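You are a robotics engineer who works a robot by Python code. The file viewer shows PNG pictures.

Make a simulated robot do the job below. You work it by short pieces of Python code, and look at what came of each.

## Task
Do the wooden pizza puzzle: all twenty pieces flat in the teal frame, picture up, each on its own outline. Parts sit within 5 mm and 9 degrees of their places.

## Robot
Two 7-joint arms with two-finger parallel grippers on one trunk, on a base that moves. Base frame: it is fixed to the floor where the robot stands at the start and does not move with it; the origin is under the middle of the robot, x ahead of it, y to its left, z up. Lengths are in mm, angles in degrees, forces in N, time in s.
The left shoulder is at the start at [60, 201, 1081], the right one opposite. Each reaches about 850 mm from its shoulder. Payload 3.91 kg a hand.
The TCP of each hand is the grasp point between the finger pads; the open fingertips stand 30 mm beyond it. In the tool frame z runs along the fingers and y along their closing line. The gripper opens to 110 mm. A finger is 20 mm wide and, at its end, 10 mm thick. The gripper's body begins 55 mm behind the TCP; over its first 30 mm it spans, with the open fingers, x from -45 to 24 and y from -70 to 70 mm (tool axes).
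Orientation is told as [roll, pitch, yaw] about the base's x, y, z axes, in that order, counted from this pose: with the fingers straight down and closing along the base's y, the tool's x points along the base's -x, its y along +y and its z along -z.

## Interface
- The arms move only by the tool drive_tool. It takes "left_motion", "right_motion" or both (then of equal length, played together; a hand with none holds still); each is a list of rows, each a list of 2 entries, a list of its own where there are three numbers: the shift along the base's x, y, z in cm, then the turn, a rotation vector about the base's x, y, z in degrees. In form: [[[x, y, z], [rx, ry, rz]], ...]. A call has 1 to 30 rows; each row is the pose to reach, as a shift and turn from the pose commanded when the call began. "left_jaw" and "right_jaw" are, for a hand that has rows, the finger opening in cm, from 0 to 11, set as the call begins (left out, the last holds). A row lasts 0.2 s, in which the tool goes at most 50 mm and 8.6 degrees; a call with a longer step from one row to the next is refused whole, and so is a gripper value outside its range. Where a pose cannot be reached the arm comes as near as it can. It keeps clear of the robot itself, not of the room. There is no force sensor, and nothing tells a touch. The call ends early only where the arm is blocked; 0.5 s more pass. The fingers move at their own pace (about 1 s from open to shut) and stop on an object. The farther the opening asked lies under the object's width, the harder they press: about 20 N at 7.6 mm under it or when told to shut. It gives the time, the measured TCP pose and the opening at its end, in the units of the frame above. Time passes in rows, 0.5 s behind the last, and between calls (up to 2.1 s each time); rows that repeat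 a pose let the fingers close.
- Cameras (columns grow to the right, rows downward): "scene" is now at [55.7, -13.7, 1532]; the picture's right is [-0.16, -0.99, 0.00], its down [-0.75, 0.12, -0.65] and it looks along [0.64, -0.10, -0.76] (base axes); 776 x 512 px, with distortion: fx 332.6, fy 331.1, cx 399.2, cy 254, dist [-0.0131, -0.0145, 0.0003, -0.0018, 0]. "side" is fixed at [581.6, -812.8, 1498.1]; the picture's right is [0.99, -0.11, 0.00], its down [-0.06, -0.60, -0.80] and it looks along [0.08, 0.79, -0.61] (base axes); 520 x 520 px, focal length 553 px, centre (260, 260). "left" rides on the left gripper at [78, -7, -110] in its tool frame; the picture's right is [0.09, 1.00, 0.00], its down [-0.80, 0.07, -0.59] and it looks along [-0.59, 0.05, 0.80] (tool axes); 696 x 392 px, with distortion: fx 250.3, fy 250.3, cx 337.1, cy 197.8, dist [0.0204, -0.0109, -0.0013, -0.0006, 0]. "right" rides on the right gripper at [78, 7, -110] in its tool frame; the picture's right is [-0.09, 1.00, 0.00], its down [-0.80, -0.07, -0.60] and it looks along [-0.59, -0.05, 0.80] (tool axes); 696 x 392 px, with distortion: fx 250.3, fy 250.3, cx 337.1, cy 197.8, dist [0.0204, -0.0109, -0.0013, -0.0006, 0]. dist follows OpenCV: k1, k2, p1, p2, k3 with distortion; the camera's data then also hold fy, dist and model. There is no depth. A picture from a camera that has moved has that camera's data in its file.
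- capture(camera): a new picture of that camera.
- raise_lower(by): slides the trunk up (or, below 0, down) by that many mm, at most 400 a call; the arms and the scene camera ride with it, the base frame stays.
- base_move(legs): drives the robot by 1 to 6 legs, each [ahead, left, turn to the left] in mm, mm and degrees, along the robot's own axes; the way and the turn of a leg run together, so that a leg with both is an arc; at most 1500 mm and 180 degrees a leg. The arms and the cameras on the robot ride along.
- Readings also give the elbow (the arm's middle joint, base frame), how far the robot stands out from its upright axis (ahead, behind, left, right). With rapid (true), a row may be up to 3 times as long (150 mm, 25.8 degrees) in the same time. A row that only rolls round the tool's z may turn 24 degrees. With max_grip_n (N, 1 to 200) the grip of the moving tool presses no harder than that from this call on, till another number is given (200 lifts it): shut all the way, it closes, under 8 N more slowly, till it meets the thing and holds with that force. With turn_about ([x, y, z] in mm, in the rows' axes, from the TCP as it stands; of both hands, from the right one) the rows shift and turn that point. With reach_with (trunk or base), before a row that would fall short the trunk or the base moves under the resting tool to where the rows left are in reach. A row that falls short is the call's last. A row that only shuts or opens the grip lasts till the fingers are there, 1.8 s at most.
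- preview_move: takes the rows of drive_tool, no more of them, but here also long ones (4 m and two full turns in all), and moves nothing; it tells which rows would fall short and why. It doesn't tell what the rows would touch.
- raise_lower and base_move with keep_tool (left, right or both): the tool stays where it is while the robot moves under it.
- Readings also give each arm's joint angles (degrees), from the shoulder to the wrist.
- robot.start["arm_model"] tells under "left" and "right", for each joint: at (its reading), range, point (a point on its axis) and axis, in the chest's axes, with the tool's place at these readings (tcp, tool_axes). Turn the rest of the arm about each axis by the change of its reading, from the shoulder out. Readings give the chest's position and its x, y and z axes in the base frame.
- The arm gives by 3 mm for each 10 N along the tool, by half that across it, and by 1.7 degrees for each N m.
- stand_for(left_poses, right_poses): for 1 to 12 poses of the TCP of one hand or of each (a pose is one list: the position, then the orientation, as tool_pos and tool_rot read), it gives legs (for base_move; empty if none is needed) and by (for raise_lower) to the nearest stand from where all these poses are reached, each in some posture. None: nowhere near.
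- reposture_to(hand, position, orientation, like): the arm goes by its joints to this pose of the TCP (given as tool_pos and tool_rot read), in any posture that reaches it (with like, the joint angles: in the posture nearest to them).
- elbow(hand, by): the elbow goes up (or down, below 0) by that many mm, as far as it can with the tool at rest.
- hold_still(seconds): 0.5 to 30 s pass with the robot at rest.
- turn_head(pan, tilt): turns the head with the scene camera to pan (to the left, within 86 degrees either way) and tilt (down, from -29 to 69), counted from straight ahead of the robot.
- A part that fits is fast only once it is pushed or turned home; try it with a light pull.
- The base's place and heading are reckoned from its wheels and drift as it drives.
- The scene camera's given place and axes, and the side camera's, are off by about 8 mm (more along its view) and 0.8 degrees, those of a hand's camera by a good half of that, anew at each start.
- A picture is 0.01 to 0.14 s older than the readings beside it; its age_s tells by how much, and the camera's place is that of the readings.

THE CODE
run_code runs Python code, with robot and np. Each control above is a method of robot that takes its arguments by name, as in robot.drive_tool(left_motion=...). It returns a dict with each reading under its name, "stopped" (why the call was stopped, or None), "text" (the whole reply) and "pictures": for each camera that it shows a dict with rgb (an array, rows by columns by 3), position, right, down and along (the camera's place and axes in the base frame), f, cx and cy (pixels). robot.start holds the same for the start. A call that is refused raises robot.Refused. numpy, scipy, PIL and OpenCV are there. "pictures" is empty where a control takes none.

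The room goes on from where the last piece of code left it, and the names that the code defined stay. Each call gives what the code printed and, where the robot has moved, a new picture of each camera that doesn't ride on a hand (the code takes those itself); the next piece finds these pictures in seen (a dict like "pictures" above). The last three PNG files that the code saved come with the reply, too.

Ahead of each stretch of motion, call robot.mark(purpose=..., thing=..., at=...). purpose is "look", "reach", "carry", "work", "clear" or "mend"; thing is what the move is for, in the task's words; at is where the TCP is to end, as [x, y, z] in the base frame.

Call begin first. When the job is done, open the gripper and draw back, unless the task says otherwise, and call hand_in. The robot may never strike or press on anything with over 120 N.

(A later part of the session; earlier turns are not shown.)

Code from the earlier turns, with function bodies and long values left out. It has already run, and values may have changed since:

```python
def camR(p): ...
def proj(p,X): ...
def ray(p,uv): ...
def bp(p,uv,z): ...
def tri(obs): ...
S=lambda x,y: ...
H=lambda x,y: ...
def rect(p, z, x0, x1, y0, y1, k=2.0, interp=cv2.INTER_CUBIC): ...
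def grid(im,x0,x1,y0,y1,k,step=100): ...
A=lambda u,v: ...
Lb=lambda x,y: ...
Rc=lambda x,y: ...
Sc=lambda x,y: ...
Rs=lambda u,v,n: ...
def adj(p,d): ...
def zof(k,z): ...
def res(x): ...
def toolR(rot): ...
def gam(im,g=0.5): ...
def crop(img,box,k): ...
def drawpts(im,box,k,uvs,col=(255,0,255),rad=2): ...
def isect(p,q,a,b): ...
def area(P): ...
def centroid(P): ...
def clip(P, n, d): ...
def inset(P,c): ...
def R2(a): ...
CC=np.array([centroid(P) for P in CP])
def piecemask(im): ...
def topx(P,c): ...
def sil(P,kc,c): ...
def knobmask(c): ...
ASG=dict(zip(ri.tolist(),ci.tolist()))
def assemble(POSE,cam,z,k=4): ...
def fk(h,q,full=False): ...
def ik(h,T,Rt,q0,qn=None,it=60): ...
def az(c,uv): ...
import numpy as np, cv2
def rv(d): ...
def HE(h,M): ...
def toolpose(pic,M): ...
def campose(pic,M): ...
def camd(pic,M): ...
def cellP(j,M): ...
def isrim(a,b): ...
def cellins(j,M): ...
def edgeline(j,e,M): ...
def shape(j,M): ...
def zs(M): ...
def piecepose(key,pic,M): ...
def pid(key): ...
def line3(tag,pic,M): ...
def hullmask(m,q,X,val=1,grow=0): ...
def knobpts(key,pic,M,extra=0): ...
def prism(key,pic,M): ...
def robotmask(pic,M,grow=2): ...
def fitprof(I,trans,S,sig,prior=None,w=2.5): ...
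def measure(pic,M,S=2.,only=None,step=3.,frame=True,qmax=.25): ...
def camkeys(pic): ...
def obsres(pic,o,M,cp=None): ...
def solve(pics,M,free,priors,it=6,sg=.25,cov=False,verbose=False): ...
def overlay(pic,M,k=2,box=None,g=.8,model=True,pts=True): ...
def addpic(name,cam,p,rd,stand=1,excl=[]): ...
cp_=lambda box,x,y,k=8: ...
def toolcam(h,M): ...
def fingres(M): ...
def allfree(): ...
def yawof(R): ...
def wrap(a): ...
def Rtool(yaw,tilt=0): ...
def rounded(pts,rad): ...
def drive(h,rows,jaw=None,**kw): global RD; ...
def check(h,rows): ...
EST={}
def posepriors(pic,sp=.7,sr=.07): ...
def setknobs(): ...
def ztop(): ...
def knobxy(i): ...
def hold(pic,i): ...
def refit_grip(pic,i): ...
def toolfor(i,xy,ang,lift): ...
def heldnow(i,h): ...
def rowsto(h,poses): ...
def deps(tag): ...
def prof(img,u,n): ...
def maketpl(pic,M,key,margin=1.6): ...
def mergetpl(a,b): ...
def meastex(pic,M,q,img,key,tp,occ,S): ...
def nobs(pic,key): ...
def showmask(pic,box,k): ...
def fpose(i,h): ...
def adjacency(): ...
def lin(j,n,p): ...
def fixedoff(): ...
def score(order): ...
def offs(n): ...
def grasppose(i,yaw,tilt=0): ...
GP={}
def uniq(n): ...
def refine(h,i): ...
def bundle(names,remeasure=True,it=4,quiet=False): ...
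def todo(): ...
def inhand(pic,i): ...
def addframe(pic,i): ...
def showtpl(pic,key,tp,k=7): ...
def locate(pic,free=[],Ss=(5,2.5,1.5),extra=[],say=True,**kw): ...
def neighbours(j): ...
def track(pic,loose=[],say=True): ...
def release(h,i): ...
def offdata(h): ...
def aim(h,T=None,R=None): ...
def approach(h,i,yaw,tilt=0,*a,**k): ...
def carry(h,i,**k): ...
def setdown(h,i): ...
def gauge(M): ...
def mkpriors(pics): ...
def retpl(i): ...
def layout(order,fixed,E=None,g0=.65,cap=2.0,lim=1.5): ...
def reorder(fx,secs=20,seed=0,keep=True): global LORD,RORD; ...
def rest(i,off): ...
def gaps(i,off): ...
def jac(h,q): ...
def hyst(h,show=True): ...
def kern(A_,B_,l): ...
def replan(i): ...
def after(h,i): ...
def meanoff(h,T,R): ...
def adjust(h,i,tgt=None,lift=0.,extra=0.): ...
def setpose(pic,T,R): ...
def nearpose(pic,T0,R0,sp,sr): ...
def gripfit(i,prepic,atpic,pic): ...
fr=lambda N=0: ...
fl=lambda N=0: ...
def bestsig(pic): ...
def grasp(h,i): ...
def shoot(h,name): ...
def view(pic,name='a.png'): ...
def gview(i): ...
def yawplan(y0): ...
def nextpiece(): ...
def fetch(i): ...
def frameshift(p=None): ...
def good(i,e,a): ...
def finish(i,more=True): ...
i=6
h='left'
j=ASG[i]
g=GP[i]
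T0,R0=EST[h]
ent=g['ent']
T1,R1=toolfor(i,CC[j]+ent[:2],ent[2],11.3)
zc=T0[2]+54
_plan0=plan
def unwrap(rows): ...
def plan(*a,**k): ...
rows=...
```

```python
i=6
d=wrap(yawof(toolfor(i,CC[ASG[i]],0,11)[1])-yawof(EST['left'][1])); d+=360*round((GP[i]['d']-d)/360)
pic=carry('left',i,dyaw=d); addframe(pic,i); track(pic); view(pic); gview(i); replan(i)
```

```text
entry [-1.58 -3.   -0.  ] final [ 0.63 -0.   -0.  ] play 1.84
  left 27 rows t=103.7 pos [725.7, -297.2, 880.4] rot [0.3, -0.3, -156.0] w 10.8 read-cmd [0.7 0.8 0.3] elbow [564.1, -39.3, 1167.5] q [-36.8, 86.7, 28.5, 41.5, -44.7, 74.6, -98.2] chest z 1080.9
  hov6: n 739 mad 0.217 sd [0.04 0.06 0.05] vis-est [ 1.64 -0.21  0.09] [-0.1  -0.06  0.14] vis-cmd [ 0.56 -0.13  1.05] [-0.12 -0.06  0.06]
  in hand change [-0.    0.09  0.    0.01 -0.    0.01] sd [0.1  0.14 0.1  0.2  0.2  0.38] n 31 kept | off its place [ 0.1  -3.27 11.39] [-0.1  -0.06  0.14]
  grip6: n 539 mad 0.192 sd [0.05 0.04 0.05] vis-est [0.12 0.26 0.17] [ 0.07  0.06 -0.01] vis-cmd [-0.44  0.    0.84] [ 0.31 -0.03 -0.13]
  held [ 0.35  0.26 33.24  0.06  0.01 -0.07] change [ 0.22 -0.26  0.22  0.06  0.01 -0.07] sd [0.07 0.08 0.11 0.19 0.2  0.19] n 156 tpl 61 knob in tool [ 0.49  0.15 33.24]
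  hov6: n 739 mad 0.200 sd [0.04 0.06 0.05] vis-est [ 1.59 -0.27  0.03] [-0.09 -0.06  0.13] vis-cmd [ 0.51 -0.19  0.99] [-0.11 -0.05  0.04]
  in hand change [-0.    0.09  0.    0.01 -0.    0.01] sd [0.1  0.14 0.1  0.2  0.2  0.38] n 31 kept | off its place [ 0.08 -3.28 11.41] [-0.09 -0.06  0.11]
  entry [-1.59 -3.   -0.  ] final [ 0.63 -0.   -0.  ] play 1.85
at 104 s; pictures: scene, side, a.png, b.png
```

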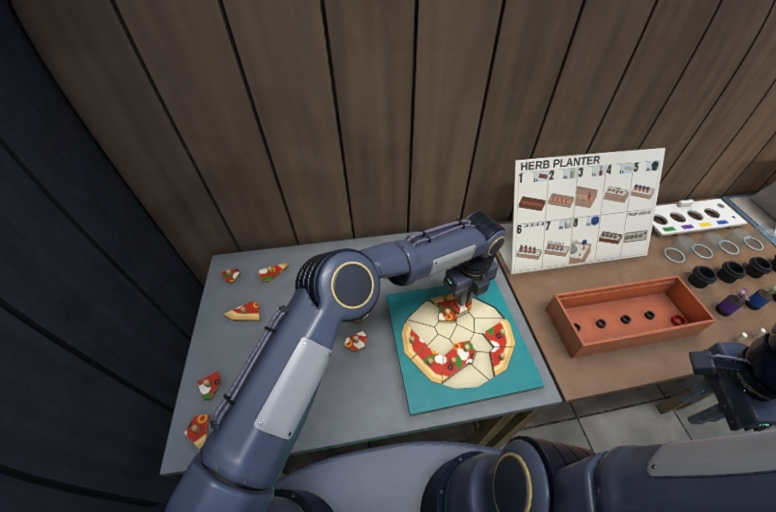

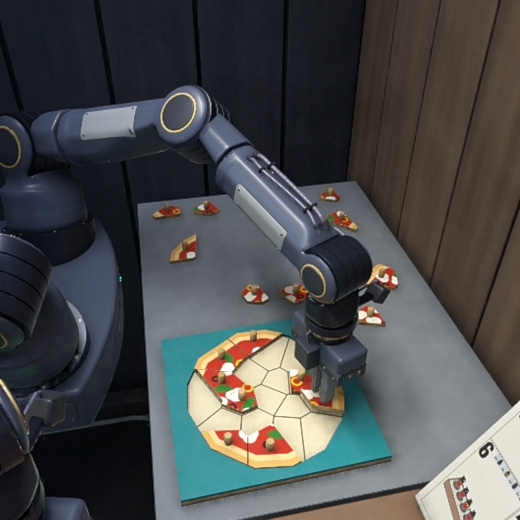

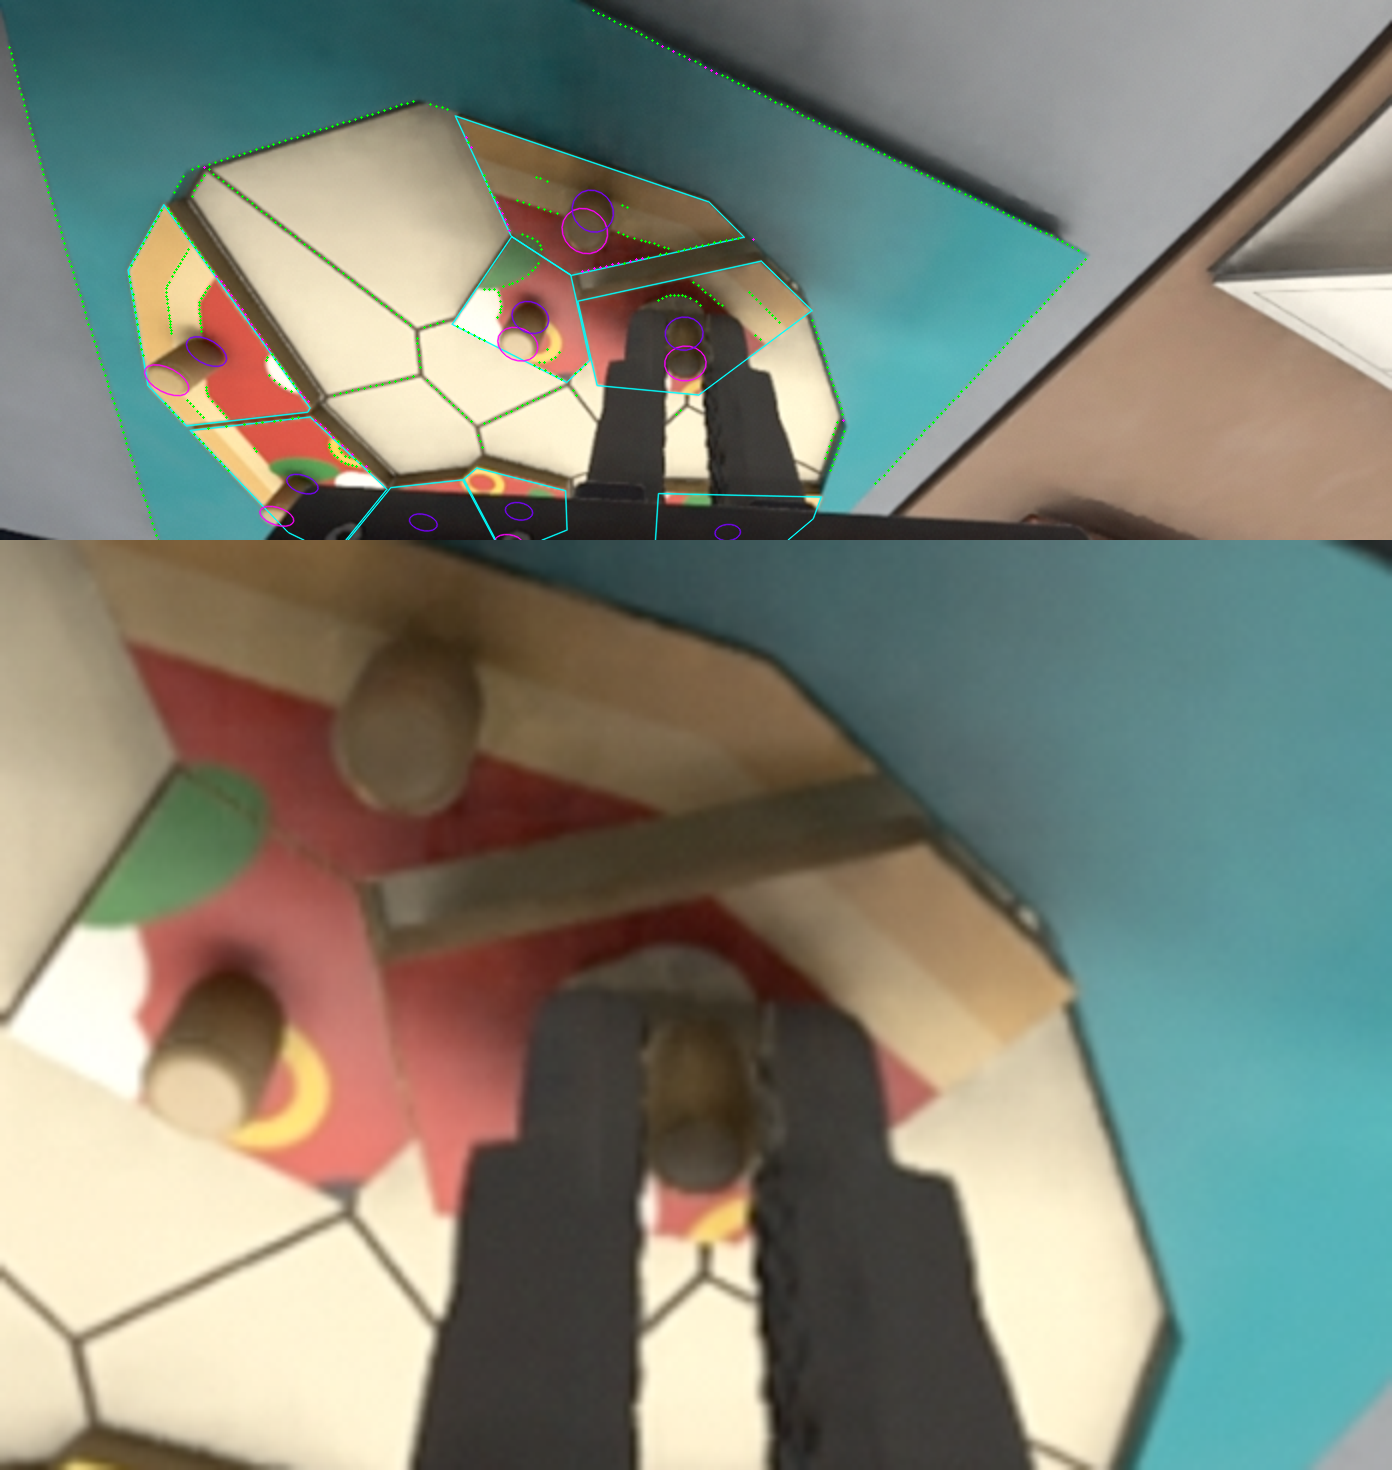

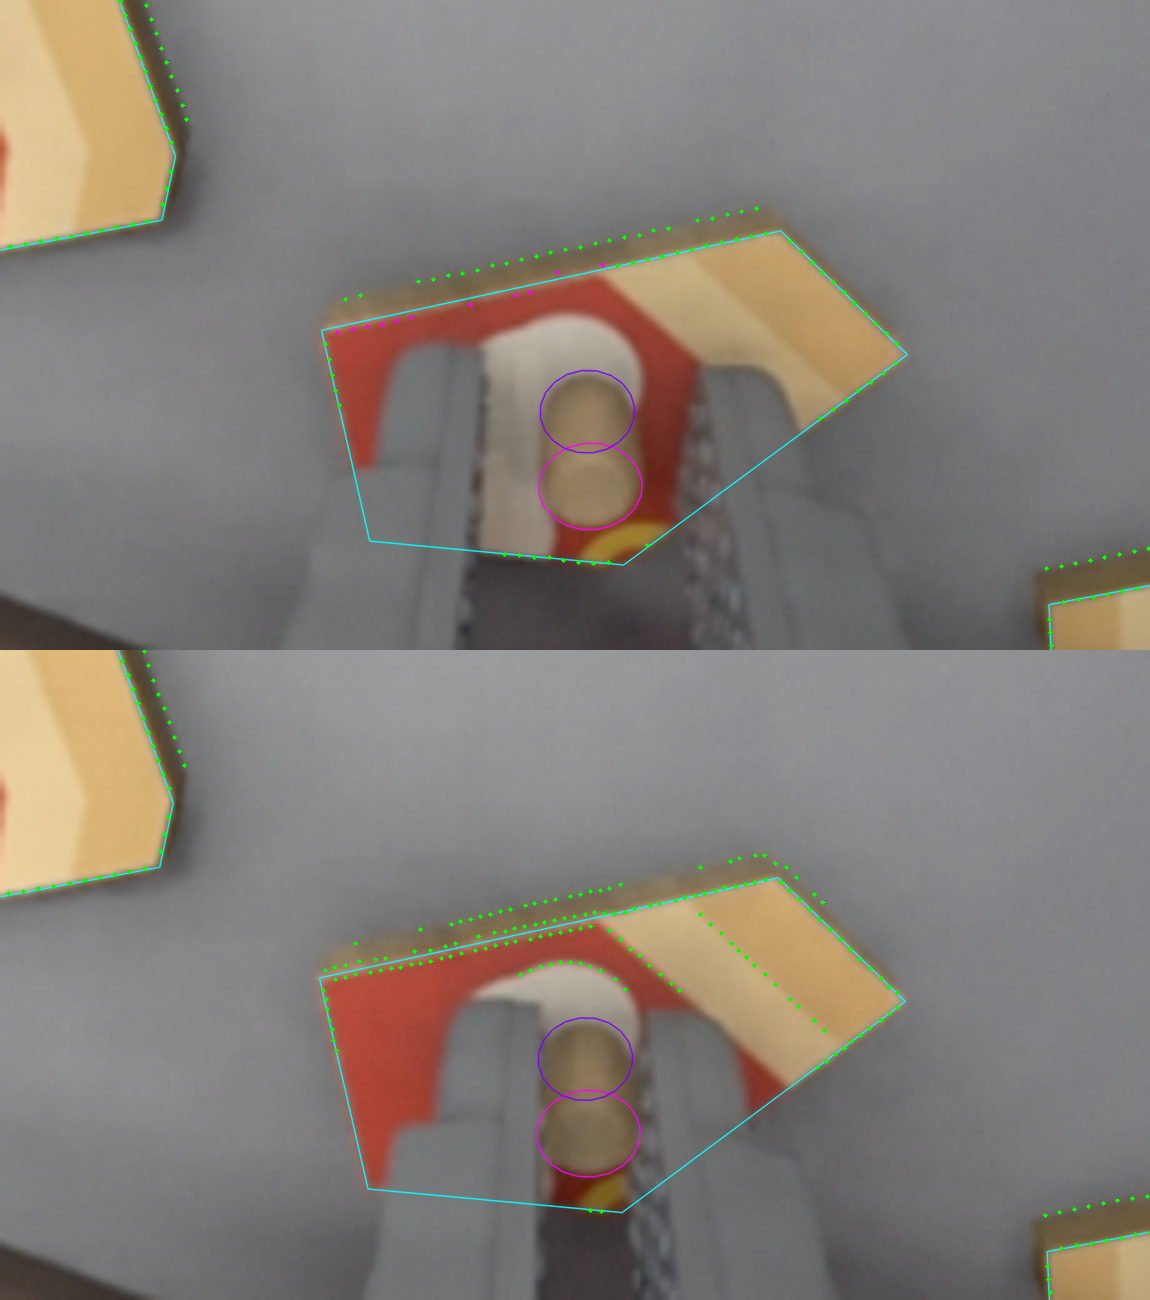

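```python
k=finish(6); print(k)
```

```text
  mean offset [-0.98  0.07  0.95  0.01 -0.   -0.07]
  left 5 rows t=105.3 pos [726.2, -293.6, 870.4] rot [0.3, -0.3, -156.0] w 10.8 read-cmd [-0.9  1.4  1.7] elbow [569.2, -33.9, 1159.6] q [-35.5, 87.5, 29.8, 42.6, -46.8, 73.5, -97.5] chest z 1081.3
  set6: n 700 mad 0.205 sd [0.03 0.06 0.04] vis-est [-0.06  0.58 -0.15] [-0.08 -0.02  0.16] vis-cmd [-1.04  0.65  0.8 ] [-0.08 -0.02  0.09]
  in hand change [ 0.01  0.05  0.    0.   -0.   -0.01] sd [0.1  0.14 0.1  0.2  0.2  0.38] n 30 kept | off its place [ 0.58  0.53 -0.25] [-0.08 -0.02  0.16]
  wanted [ 0.63 -0.   -0.  ] gaps {1: 0.53, 13: 0.1, -1: 0.52}
   placed 3 cell 13 moved [-0.2   0.28  0.68] sd [0.1  0.08 0.3 ] n 38 now [1.49 0.51 0.33]
   placed 19 cell 1 moved [ 0.03 -0.37  0.01] sd [0.07 0.14 0.2 ] n 50 now [ 0.57 -0.35 -0.16]
  now [ 0.56  0.61 -0.24] [-0.13 -0.    0.18] gaps {1: 0.26, 13: 0.44, -1: 0.55} rest (0.81, [(8, 1.27), (19, 1.08), (17, 1.44)]) planned (0.82, [(8, 1.27), (19, 1.08), (17, 1.44)])
  left 1 rows t=106.1 pos [726.2, -293.6, 870.5] rot [0.3, -0.3, -156.0] w 23.7 read-cmd [-0.9  1.4  1.8] elbow [569.2, -33.9, 1159.6] q [-35.6, 87.6, 29.8, 42.5, -46.8, 73.6, -97.5] chest z 1081.3
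  rel6: n 700 mad 0.172 sd [0.03 0.05 0.05] vis-est [0.02 0.04 0.11] [ 0.05  0.04 -0.01] vis-cmd [-1.03  0.8   0.92] [-0.07  0.04  0.09]
  released: off [0.79 0.79 0.23] shift [0.22 0.18 0.05] sd [0.07 0.1  0.21] n 47
  plan [(5, -55, np.float64(-91.7), -147), (10, -80, np.float64(147.7), 68), (17, -20, np.float64(32.3), 12), (16, -25, np.float64(-12.0), -37), (7, -55, np.float64(109.7), 55), (11, -30, np.float64(108.1), 78), (4, 30, np.float64(-18.1), 12), (9, -50, np.float64(125.8), 76), (15, 70, np.float64(-63.9), 6), (12, 10, np.float64(-87.9), -78), (8, -55, np.float64(132.8), 78)]
  left 16 rows t=110.4 pos [900.4, -14.3, 888.1] rot [-0.2, -0.3, -54.8] w 23.7 read-cmd [-1.2 -1.   1.3] elbow [608.3, 89.1, 1147.6] q [-13.7, 82.7, 13.6, 25.8, -33.0, 79.8, -35.7] chest z 1080.7
  pre5: n 402 mad 0.155 sd [0.13 0.1  0.17] vis-est [-0.5  -0.78  0.92] [-0.25  0.04  0.26] vis-cmd [-1.3  -0.68  1.89] [-0.25  0.07  0.21]
  piece 5 moved in model [0.14 0.13 0.02] n 109 mad 0.17
5
at 110 s; pictures: scene, side, a.png, c.png
```

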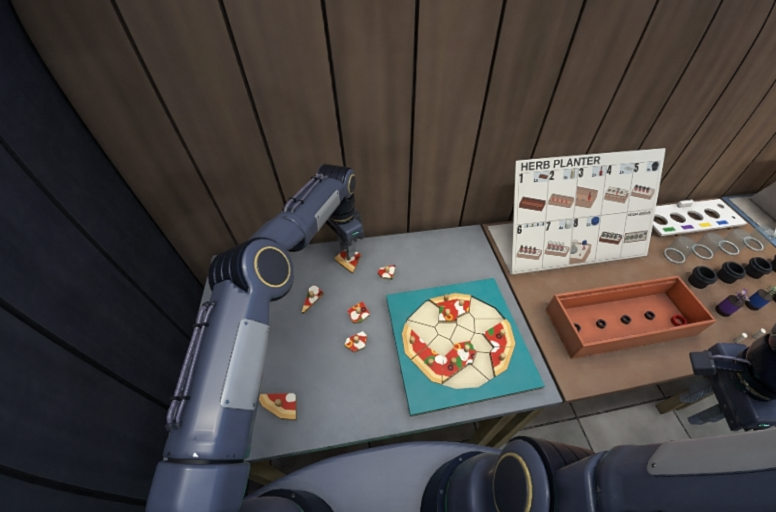

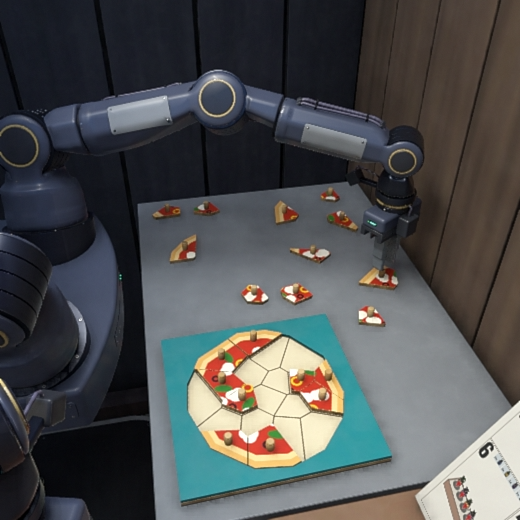

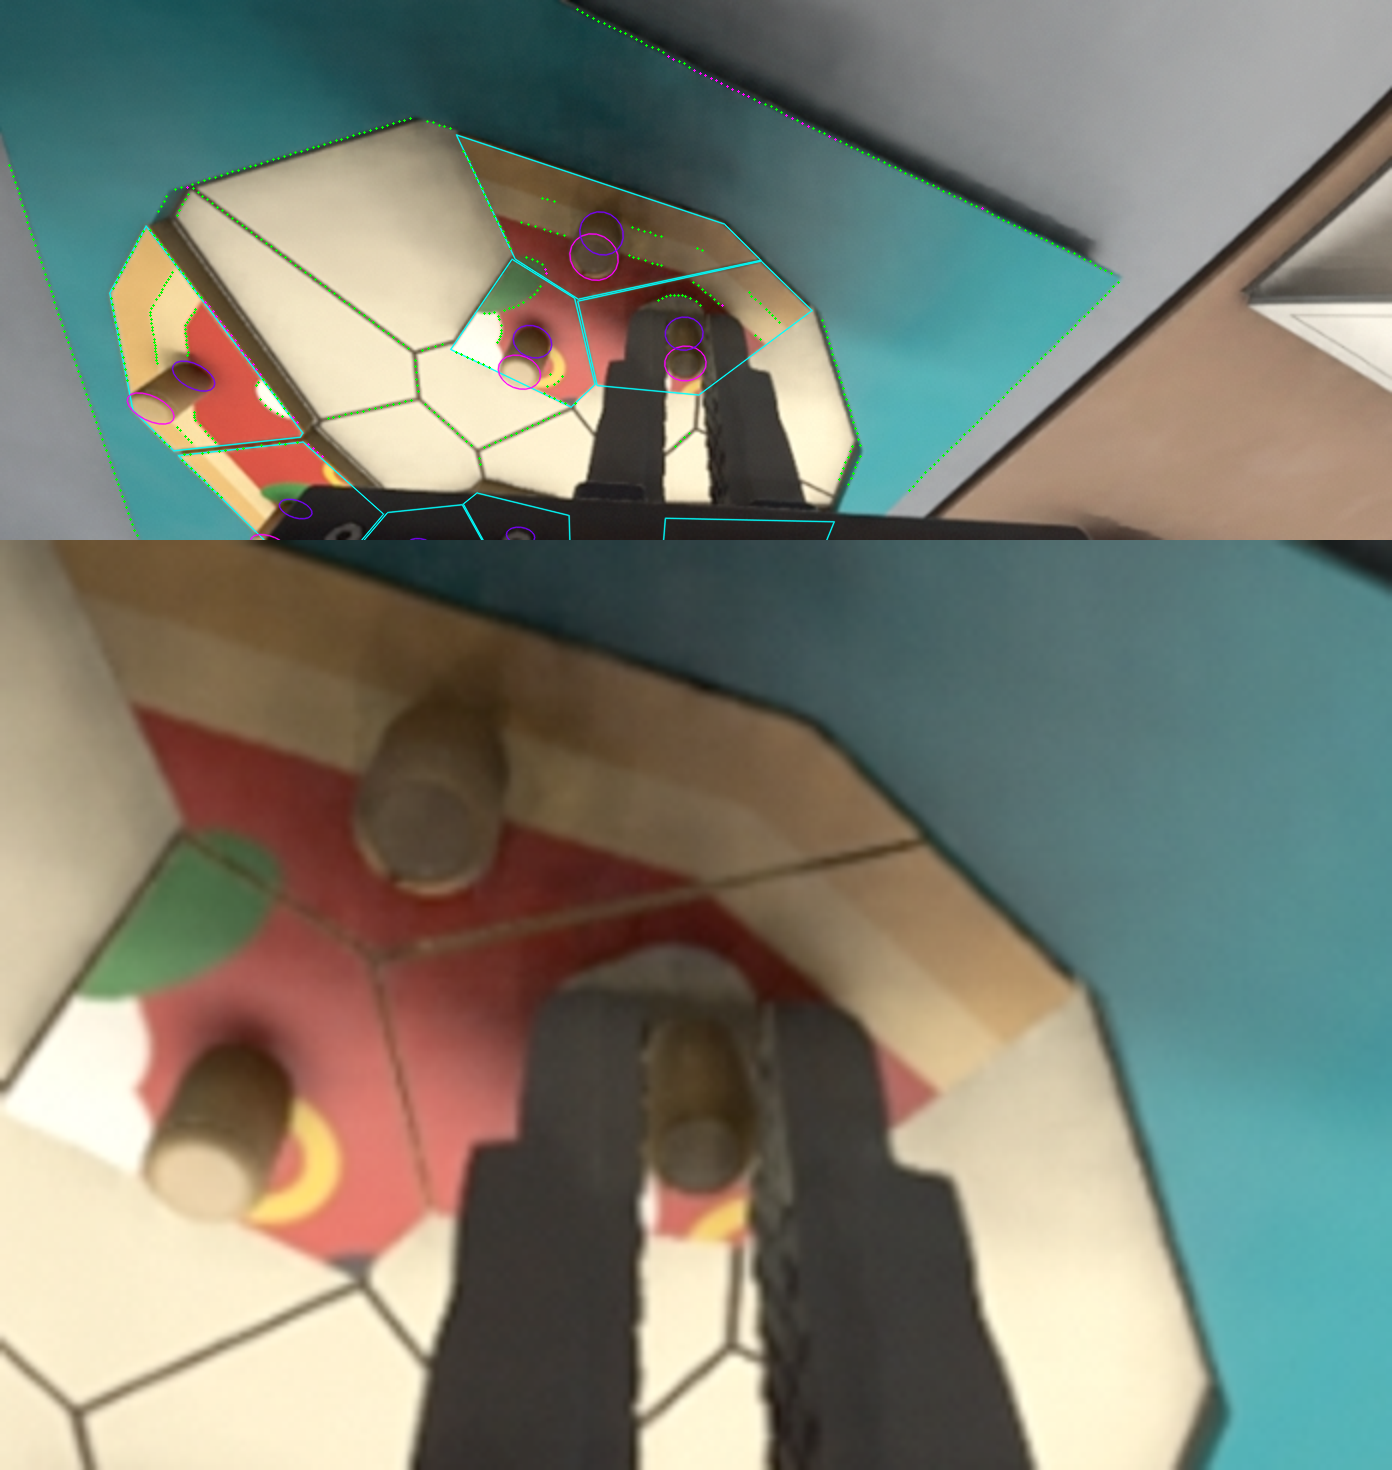

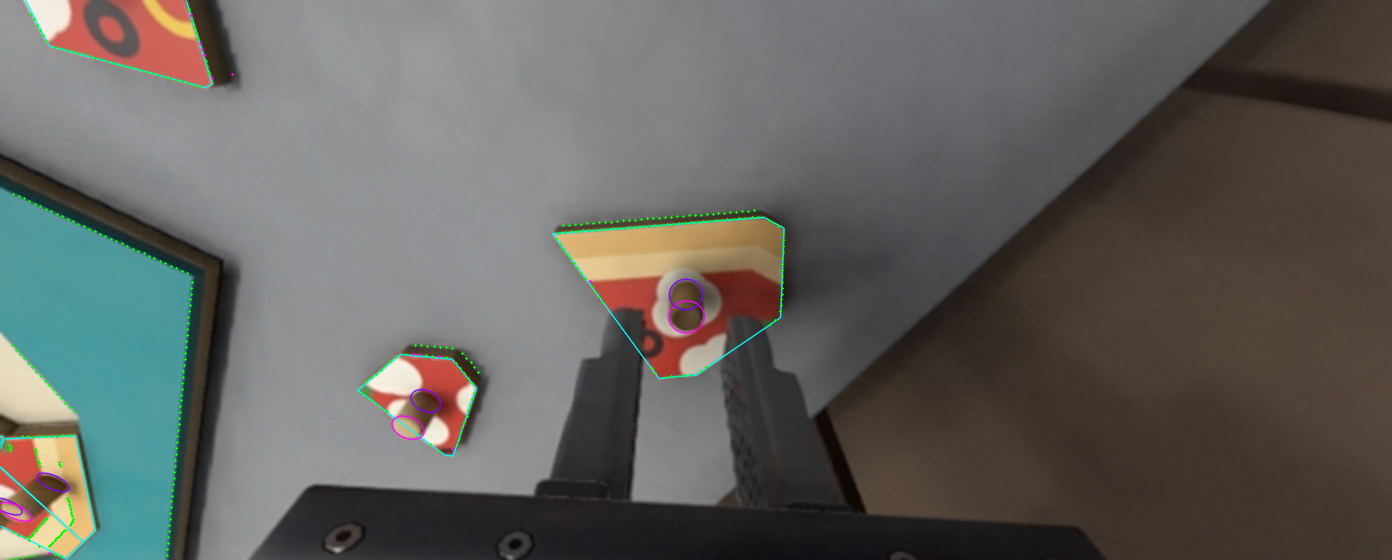

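```python
pic=fetch(5)
```

```text
left 3 rows t=111.3 pos [900.8, -15.3, 861.3] rot [-0.2, -0.3, -54.8] w 23.7 read-cmd [-1.  -2.2  1.6] elbow [611.0, 88.4, 1133.5] q [-12.9, 85.1, 13.2, 25.5, -33.1, 77.5, -35.8] chest z 1080.7
  at5: n 282 mad 0.157 sd [0.12 0.12 0.13] vis-est [-0.62 -0.69  0.12] [-0.28  0.05  0.25] vis-cmd [-1.47 -0.66  1.18] [-0.28  0.06  0.22]
  knob in tool [ 0.3   1.   23.12] n 122 good 122
  left 1 rows t=112.1 pos [901.1, -15.7, 861.8] rot [-0.2, -0.2, -54.8] w 11.1 read-cmd [-0.7 -2.6  2.1] elbow [612.6, 86.4, 1131.9] q [-13.0, 85.4, 13.2, 24.9, -33.1, 77.8, -36.0] chest z 1080.7
  table pose change [-0.12 -0.12 -0.03] sd [0.12 0.13 0.07] z [819.46   7.8    9.19  14.87] ins [0.6  1.02] he [-0.63 -2.44  6.33 -0.16 -0.09  0.21]
  grip5: n 367 mad 0.075 sd [0.13 0.13 0.16] vis-est [ 0.25 -0.21  0.25] [0.02 0.04 0.06] vis-cmd [-1.22 -0.87  1.43] [-0.25  0.1   0.28]
  held [-0.32 -0.15 33.86 -0.01 -0.03 -0.1 ] change [-0.15 -0.8   0.24 -0.01 -0.03 -0.1 ] sd [0.08 0.08 0.17 0.2  0.18 0.12] n 204 tpl 133 knob in tool [ 0.22  0.22 33.86]
  entry [-3.   2.2 -0. ] final [ 0.59  0.05 -0.  ] play 1.73
  left 15 rows t=115.5 pos [705.3, -204.1, 881.7] rot [0.0, -0.3, -146.6] w 11.0 read-cmd [-1.4  0.6  1.1] elbow [579.9, 52.5, 1218.7] q [-24.7, 73.3, 28.9, 70.0, -49.0, 64.7, -82.9] chest z 1082.3
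  hov5: n 627 mad 0.177 sd [0.06 0.06 0.04] vis-est [-0.96  0.09 -0.13] [-0.27  0.08  0.02] vis-cmd [-1.97  0.29  0.86] [-0.26  0.13  0.01]
  in hand change [ 0.03 -0.06 -0.    0.   -0.01  0.01] sd [0.07 0.15 0.1  0.2  0.19 0.18] n 54 kept | off its place [-4.01  2.13 11.17] [-0.27  0.08  0.02]
  grip5: n 368 mad 0.072 sd [0.13 0.13 0.16] vis-est [ 0.2  -0.21  0.27] [0.03 0.04 0.06] vis-cmd [-1.27 -0.87  1.45] [-0.24  0.09  0.29]
  held [-0.31 -0.14 33.86 -0.   -0.04 -0.09] change [-0.16 -0.8   0.25 -0.   -0.04 -0.09] sd [0.08 0.08 0.17 0.2  0.18 0.12] n 205 tpl 133 knob in tool [ 0.23  0.22 33.86]
  hov5: n 628 mad 0.178 sd [0.06 0.06 0.04] vis-est [-0.99  0.08 -0.13] [-0.26  0.07  0.02] vis-cmd [-2.    0.28  0.87] [-0.25  0.13  0.01]
  in hand change [ 0.03 -0.06 -0.    0.   -0.01  0.01] sd [0.07 0.15 0.1  0.2  0.19 0.18] n 54 kept | off its place [-4.02  2.13 11.18] [-0.25  0.09  0.02]
  entry [-3.    2.16 -0.  ] final [ 0.53 -0.   -0.  ] play 1.76
at 116 s; pictures: scene, side, a.png, b.png
```

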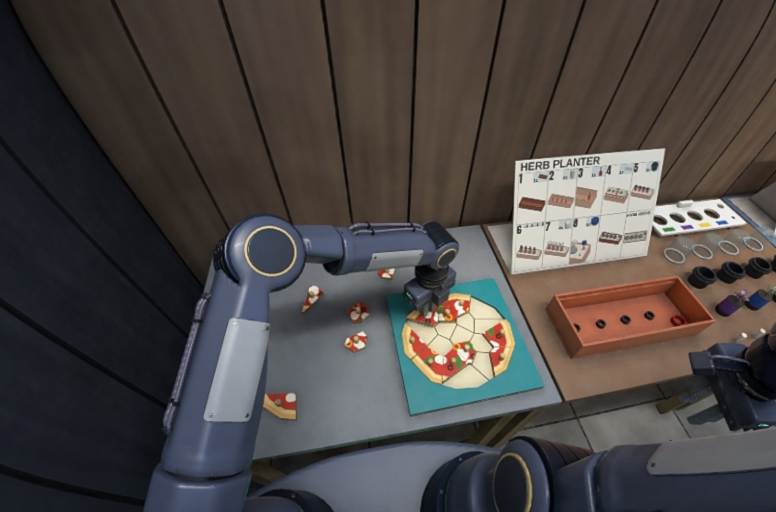

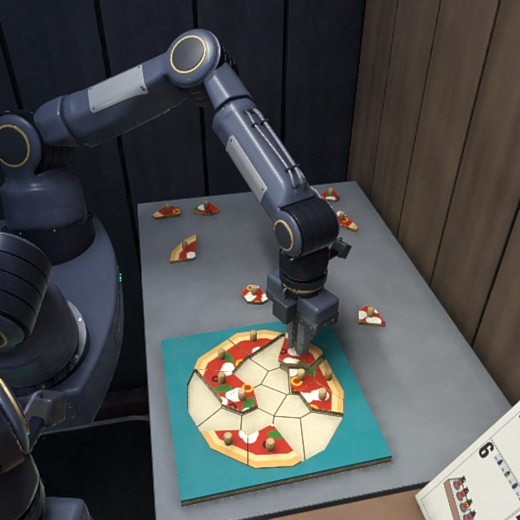

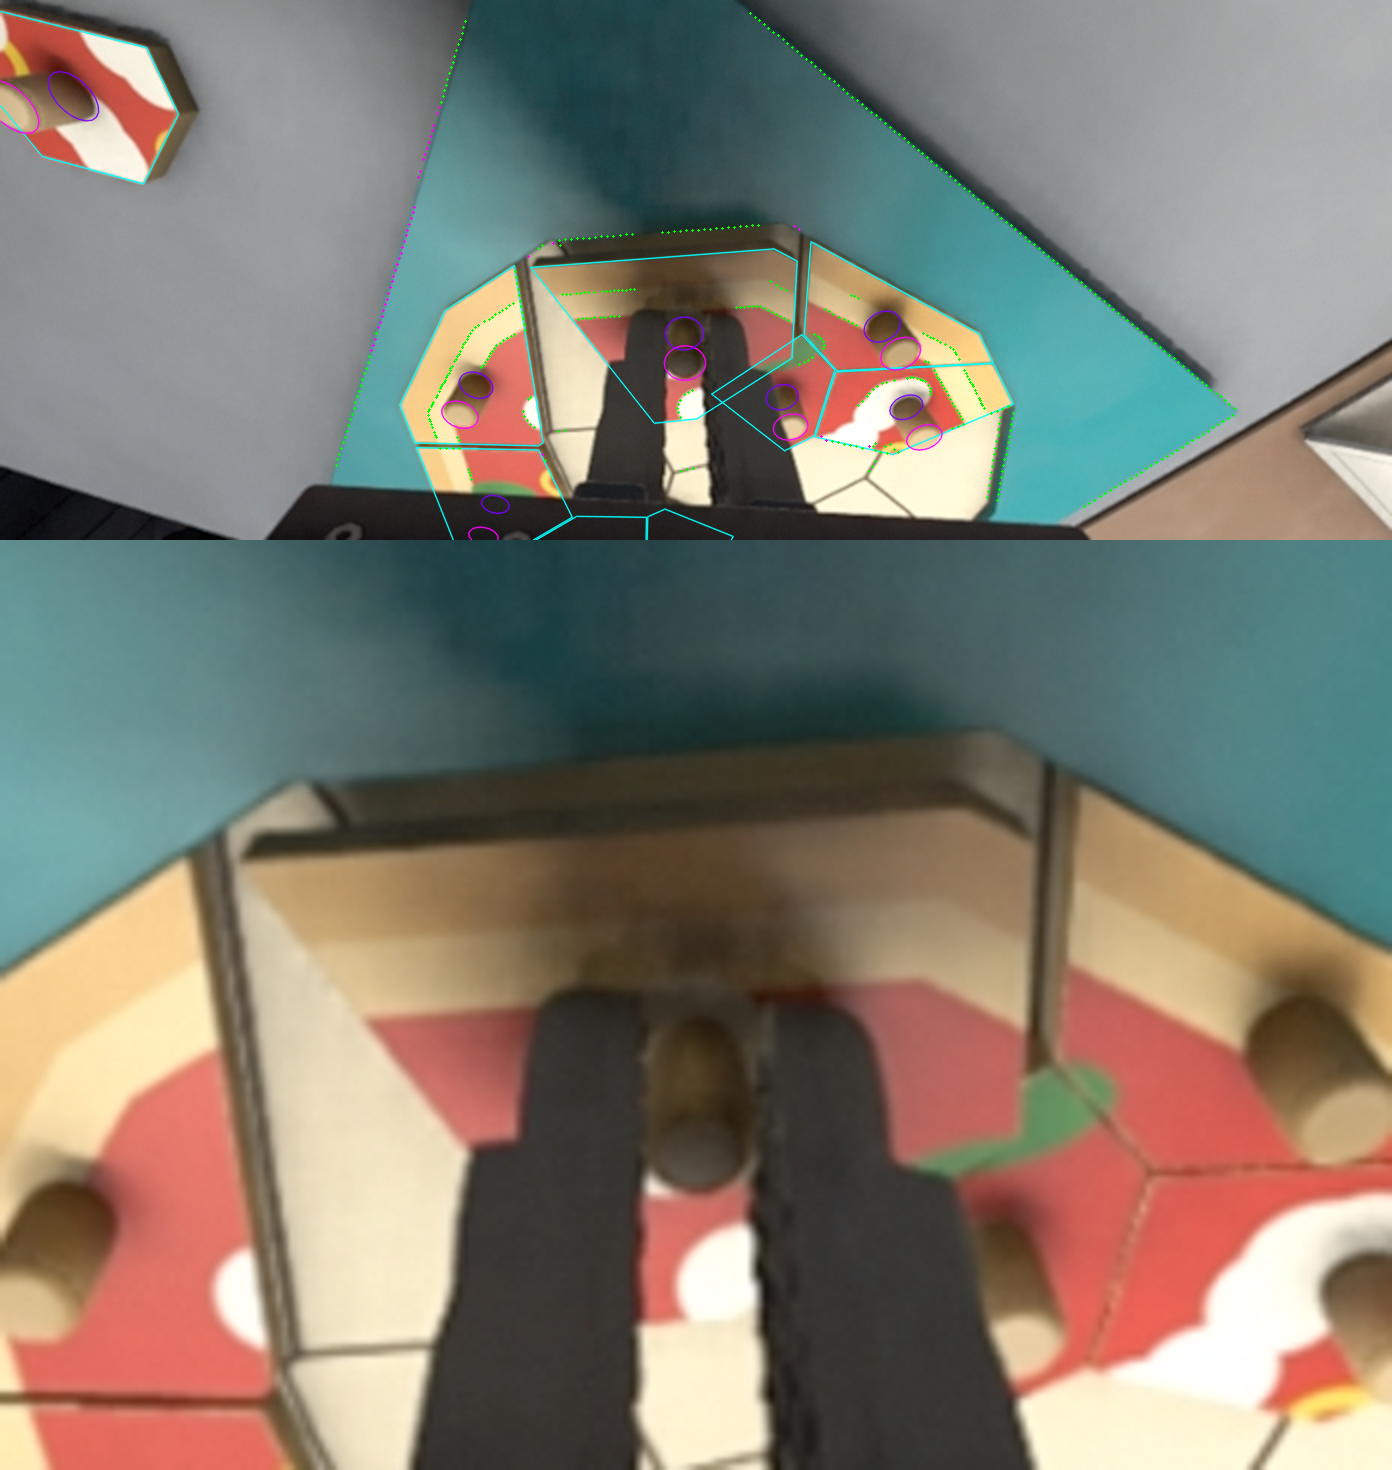

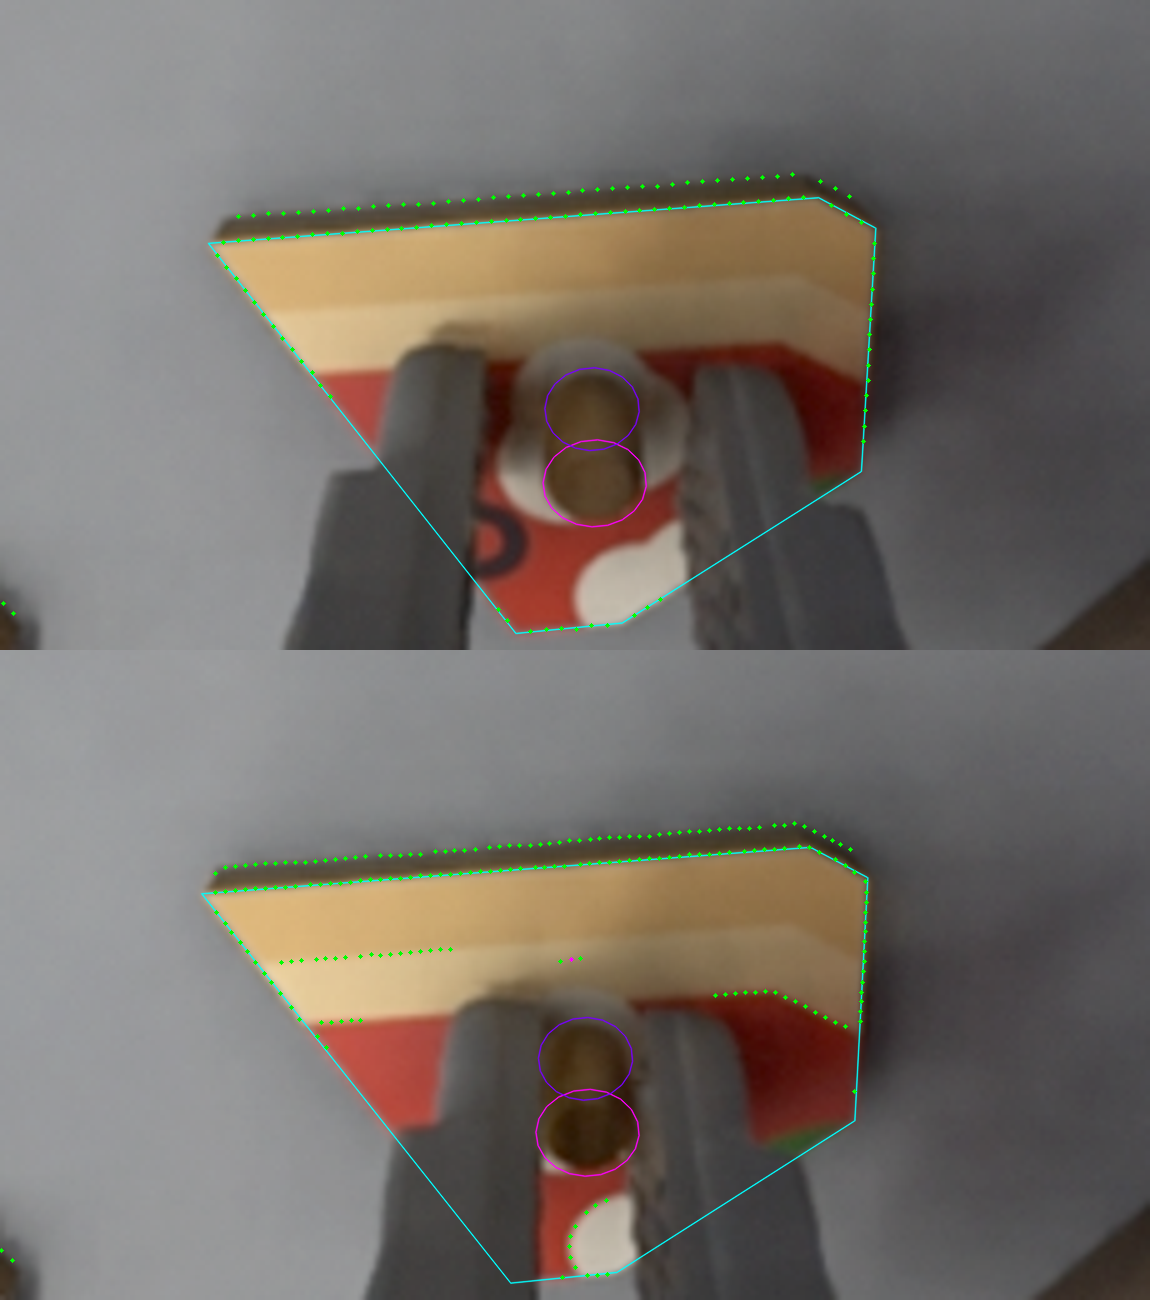

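```python
k=finish(5); print(k)
```

```text
mean offset [-1.05  0.21  0.99 -0.06  0.01 -0.  ]
  left 5 rows t=116.9 pos [709.9, -205.3, 870.6] rot [0.0, -0.3, -146.5] w 11.0 read-cmd [-0.3  1.6  1.4] elbow [584.4, 44.7, 1213.5] q [-24.8, 74.9, 28.4, 68.5, -49.3, 64.2, -83.4] chest z 1082.3
  set5: n 585 mad 0.154 sd [0.05 0.05 0.04] vis-est [0.3  0.68 0.18] [-0.23  0.11  0.08] vis-cmd [-0.75  0.88  1.17] [-0.29  0.12  0.07]
  in hand change [ 0.03 -0.02 -0.    0.   -0.01 -0.04] sd [0.08 0.15 0.1  0.2  0.19 0.18] n 51 kept | off its place [0.77 0.54 0.09] [-0.23  0.11  0.08]
  wanted [ 0.53 -0.   -0.  ] gaps {13: 0.96, 1: 1.53, -1: 0.05}
   placed 19 cell 1 moved [-0.07  0.37  0.03] sd [0.08 0.19 0.17] n 32 now [ 0.47  0.07 -0.15]
  now [0.79 0.56 0.09] [-0.24  0.12  0.05] gaps {13: 1.04, 1: 1.22, -1: 0.04} rest (0.71, [(8, 1.27), (19, 1.14), (17, 1.44)]) planned (0.71, [(8, 1.27), (19, 1.14), (17, 1.44)])
  left 1 rows t=117.7 pos [709.2, -206.6, 870.1] rot [-0.5, -0.1, -146.5] w 24.0 read-cmd [-1.   0.3  0.9] elbow [581.0, 41.7, 1209.1] q [-25.2, 75.2, 28.3, 67.9, -49.3, 64.8, -83.4] chest z 1082.3
  rel5: n 545 mad 0.141 sd [0.06 0.06 0.08] vis-est [-0.08 -0.9   0.13] [ 0.51  0.03 -0.  ] vis-cmd [-0.8   0.01  1.31] [0.21 0.16 0.05]
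  released: off [ 0.74 -0.2  -0.01] shift [-0.05 -0.77 -0.06] sd [0.07 0.09 0.12] n 91
  plan [(10, -80, np.float64(147.7), 68), (17, -20, np.float64(32.3), 12), (16, -25, np.float64(-12.0), -37), (7, -55, np.float64(109.7), 55), (11, -30, np.float64(108.1), 78), (4, 30, np.float64(-18.1), 12), (9, -50, np.float64(125.8), 76), (15, 70, np.float64(-63.9), 6), (12, 10, np.float64(-87.9), -78), (8, -55, np.float64(132.7), 78)]
  left 14 rows t=121.0 pos [747.4, 234.0, 889.7] rot [-0.1, -0.4, -80.3] w 24.0 read-cmd [-0.8 -0.4  3. ] elbow [495.9, 288.3, 1277.9] q [17.2, 46.2, 14.5, 84.3, -37.9, 54.3, -69.1] chest z 1080.3
  pre10: n 363 mad 0.237 sd [0.14 0.07 0.07] vis-est [-0.92  0.34  0.55] [-0.35  0.01 -0.25] vis-cmd [-1.75  0.32  1.67] [-0.39 -0.02 -0.28]
  piece 10 moved in model [-0.16 -0.26  0.12] n 70 mad 0.09
10
at 121 s; pictures: scene, side, a.png, c.png
```

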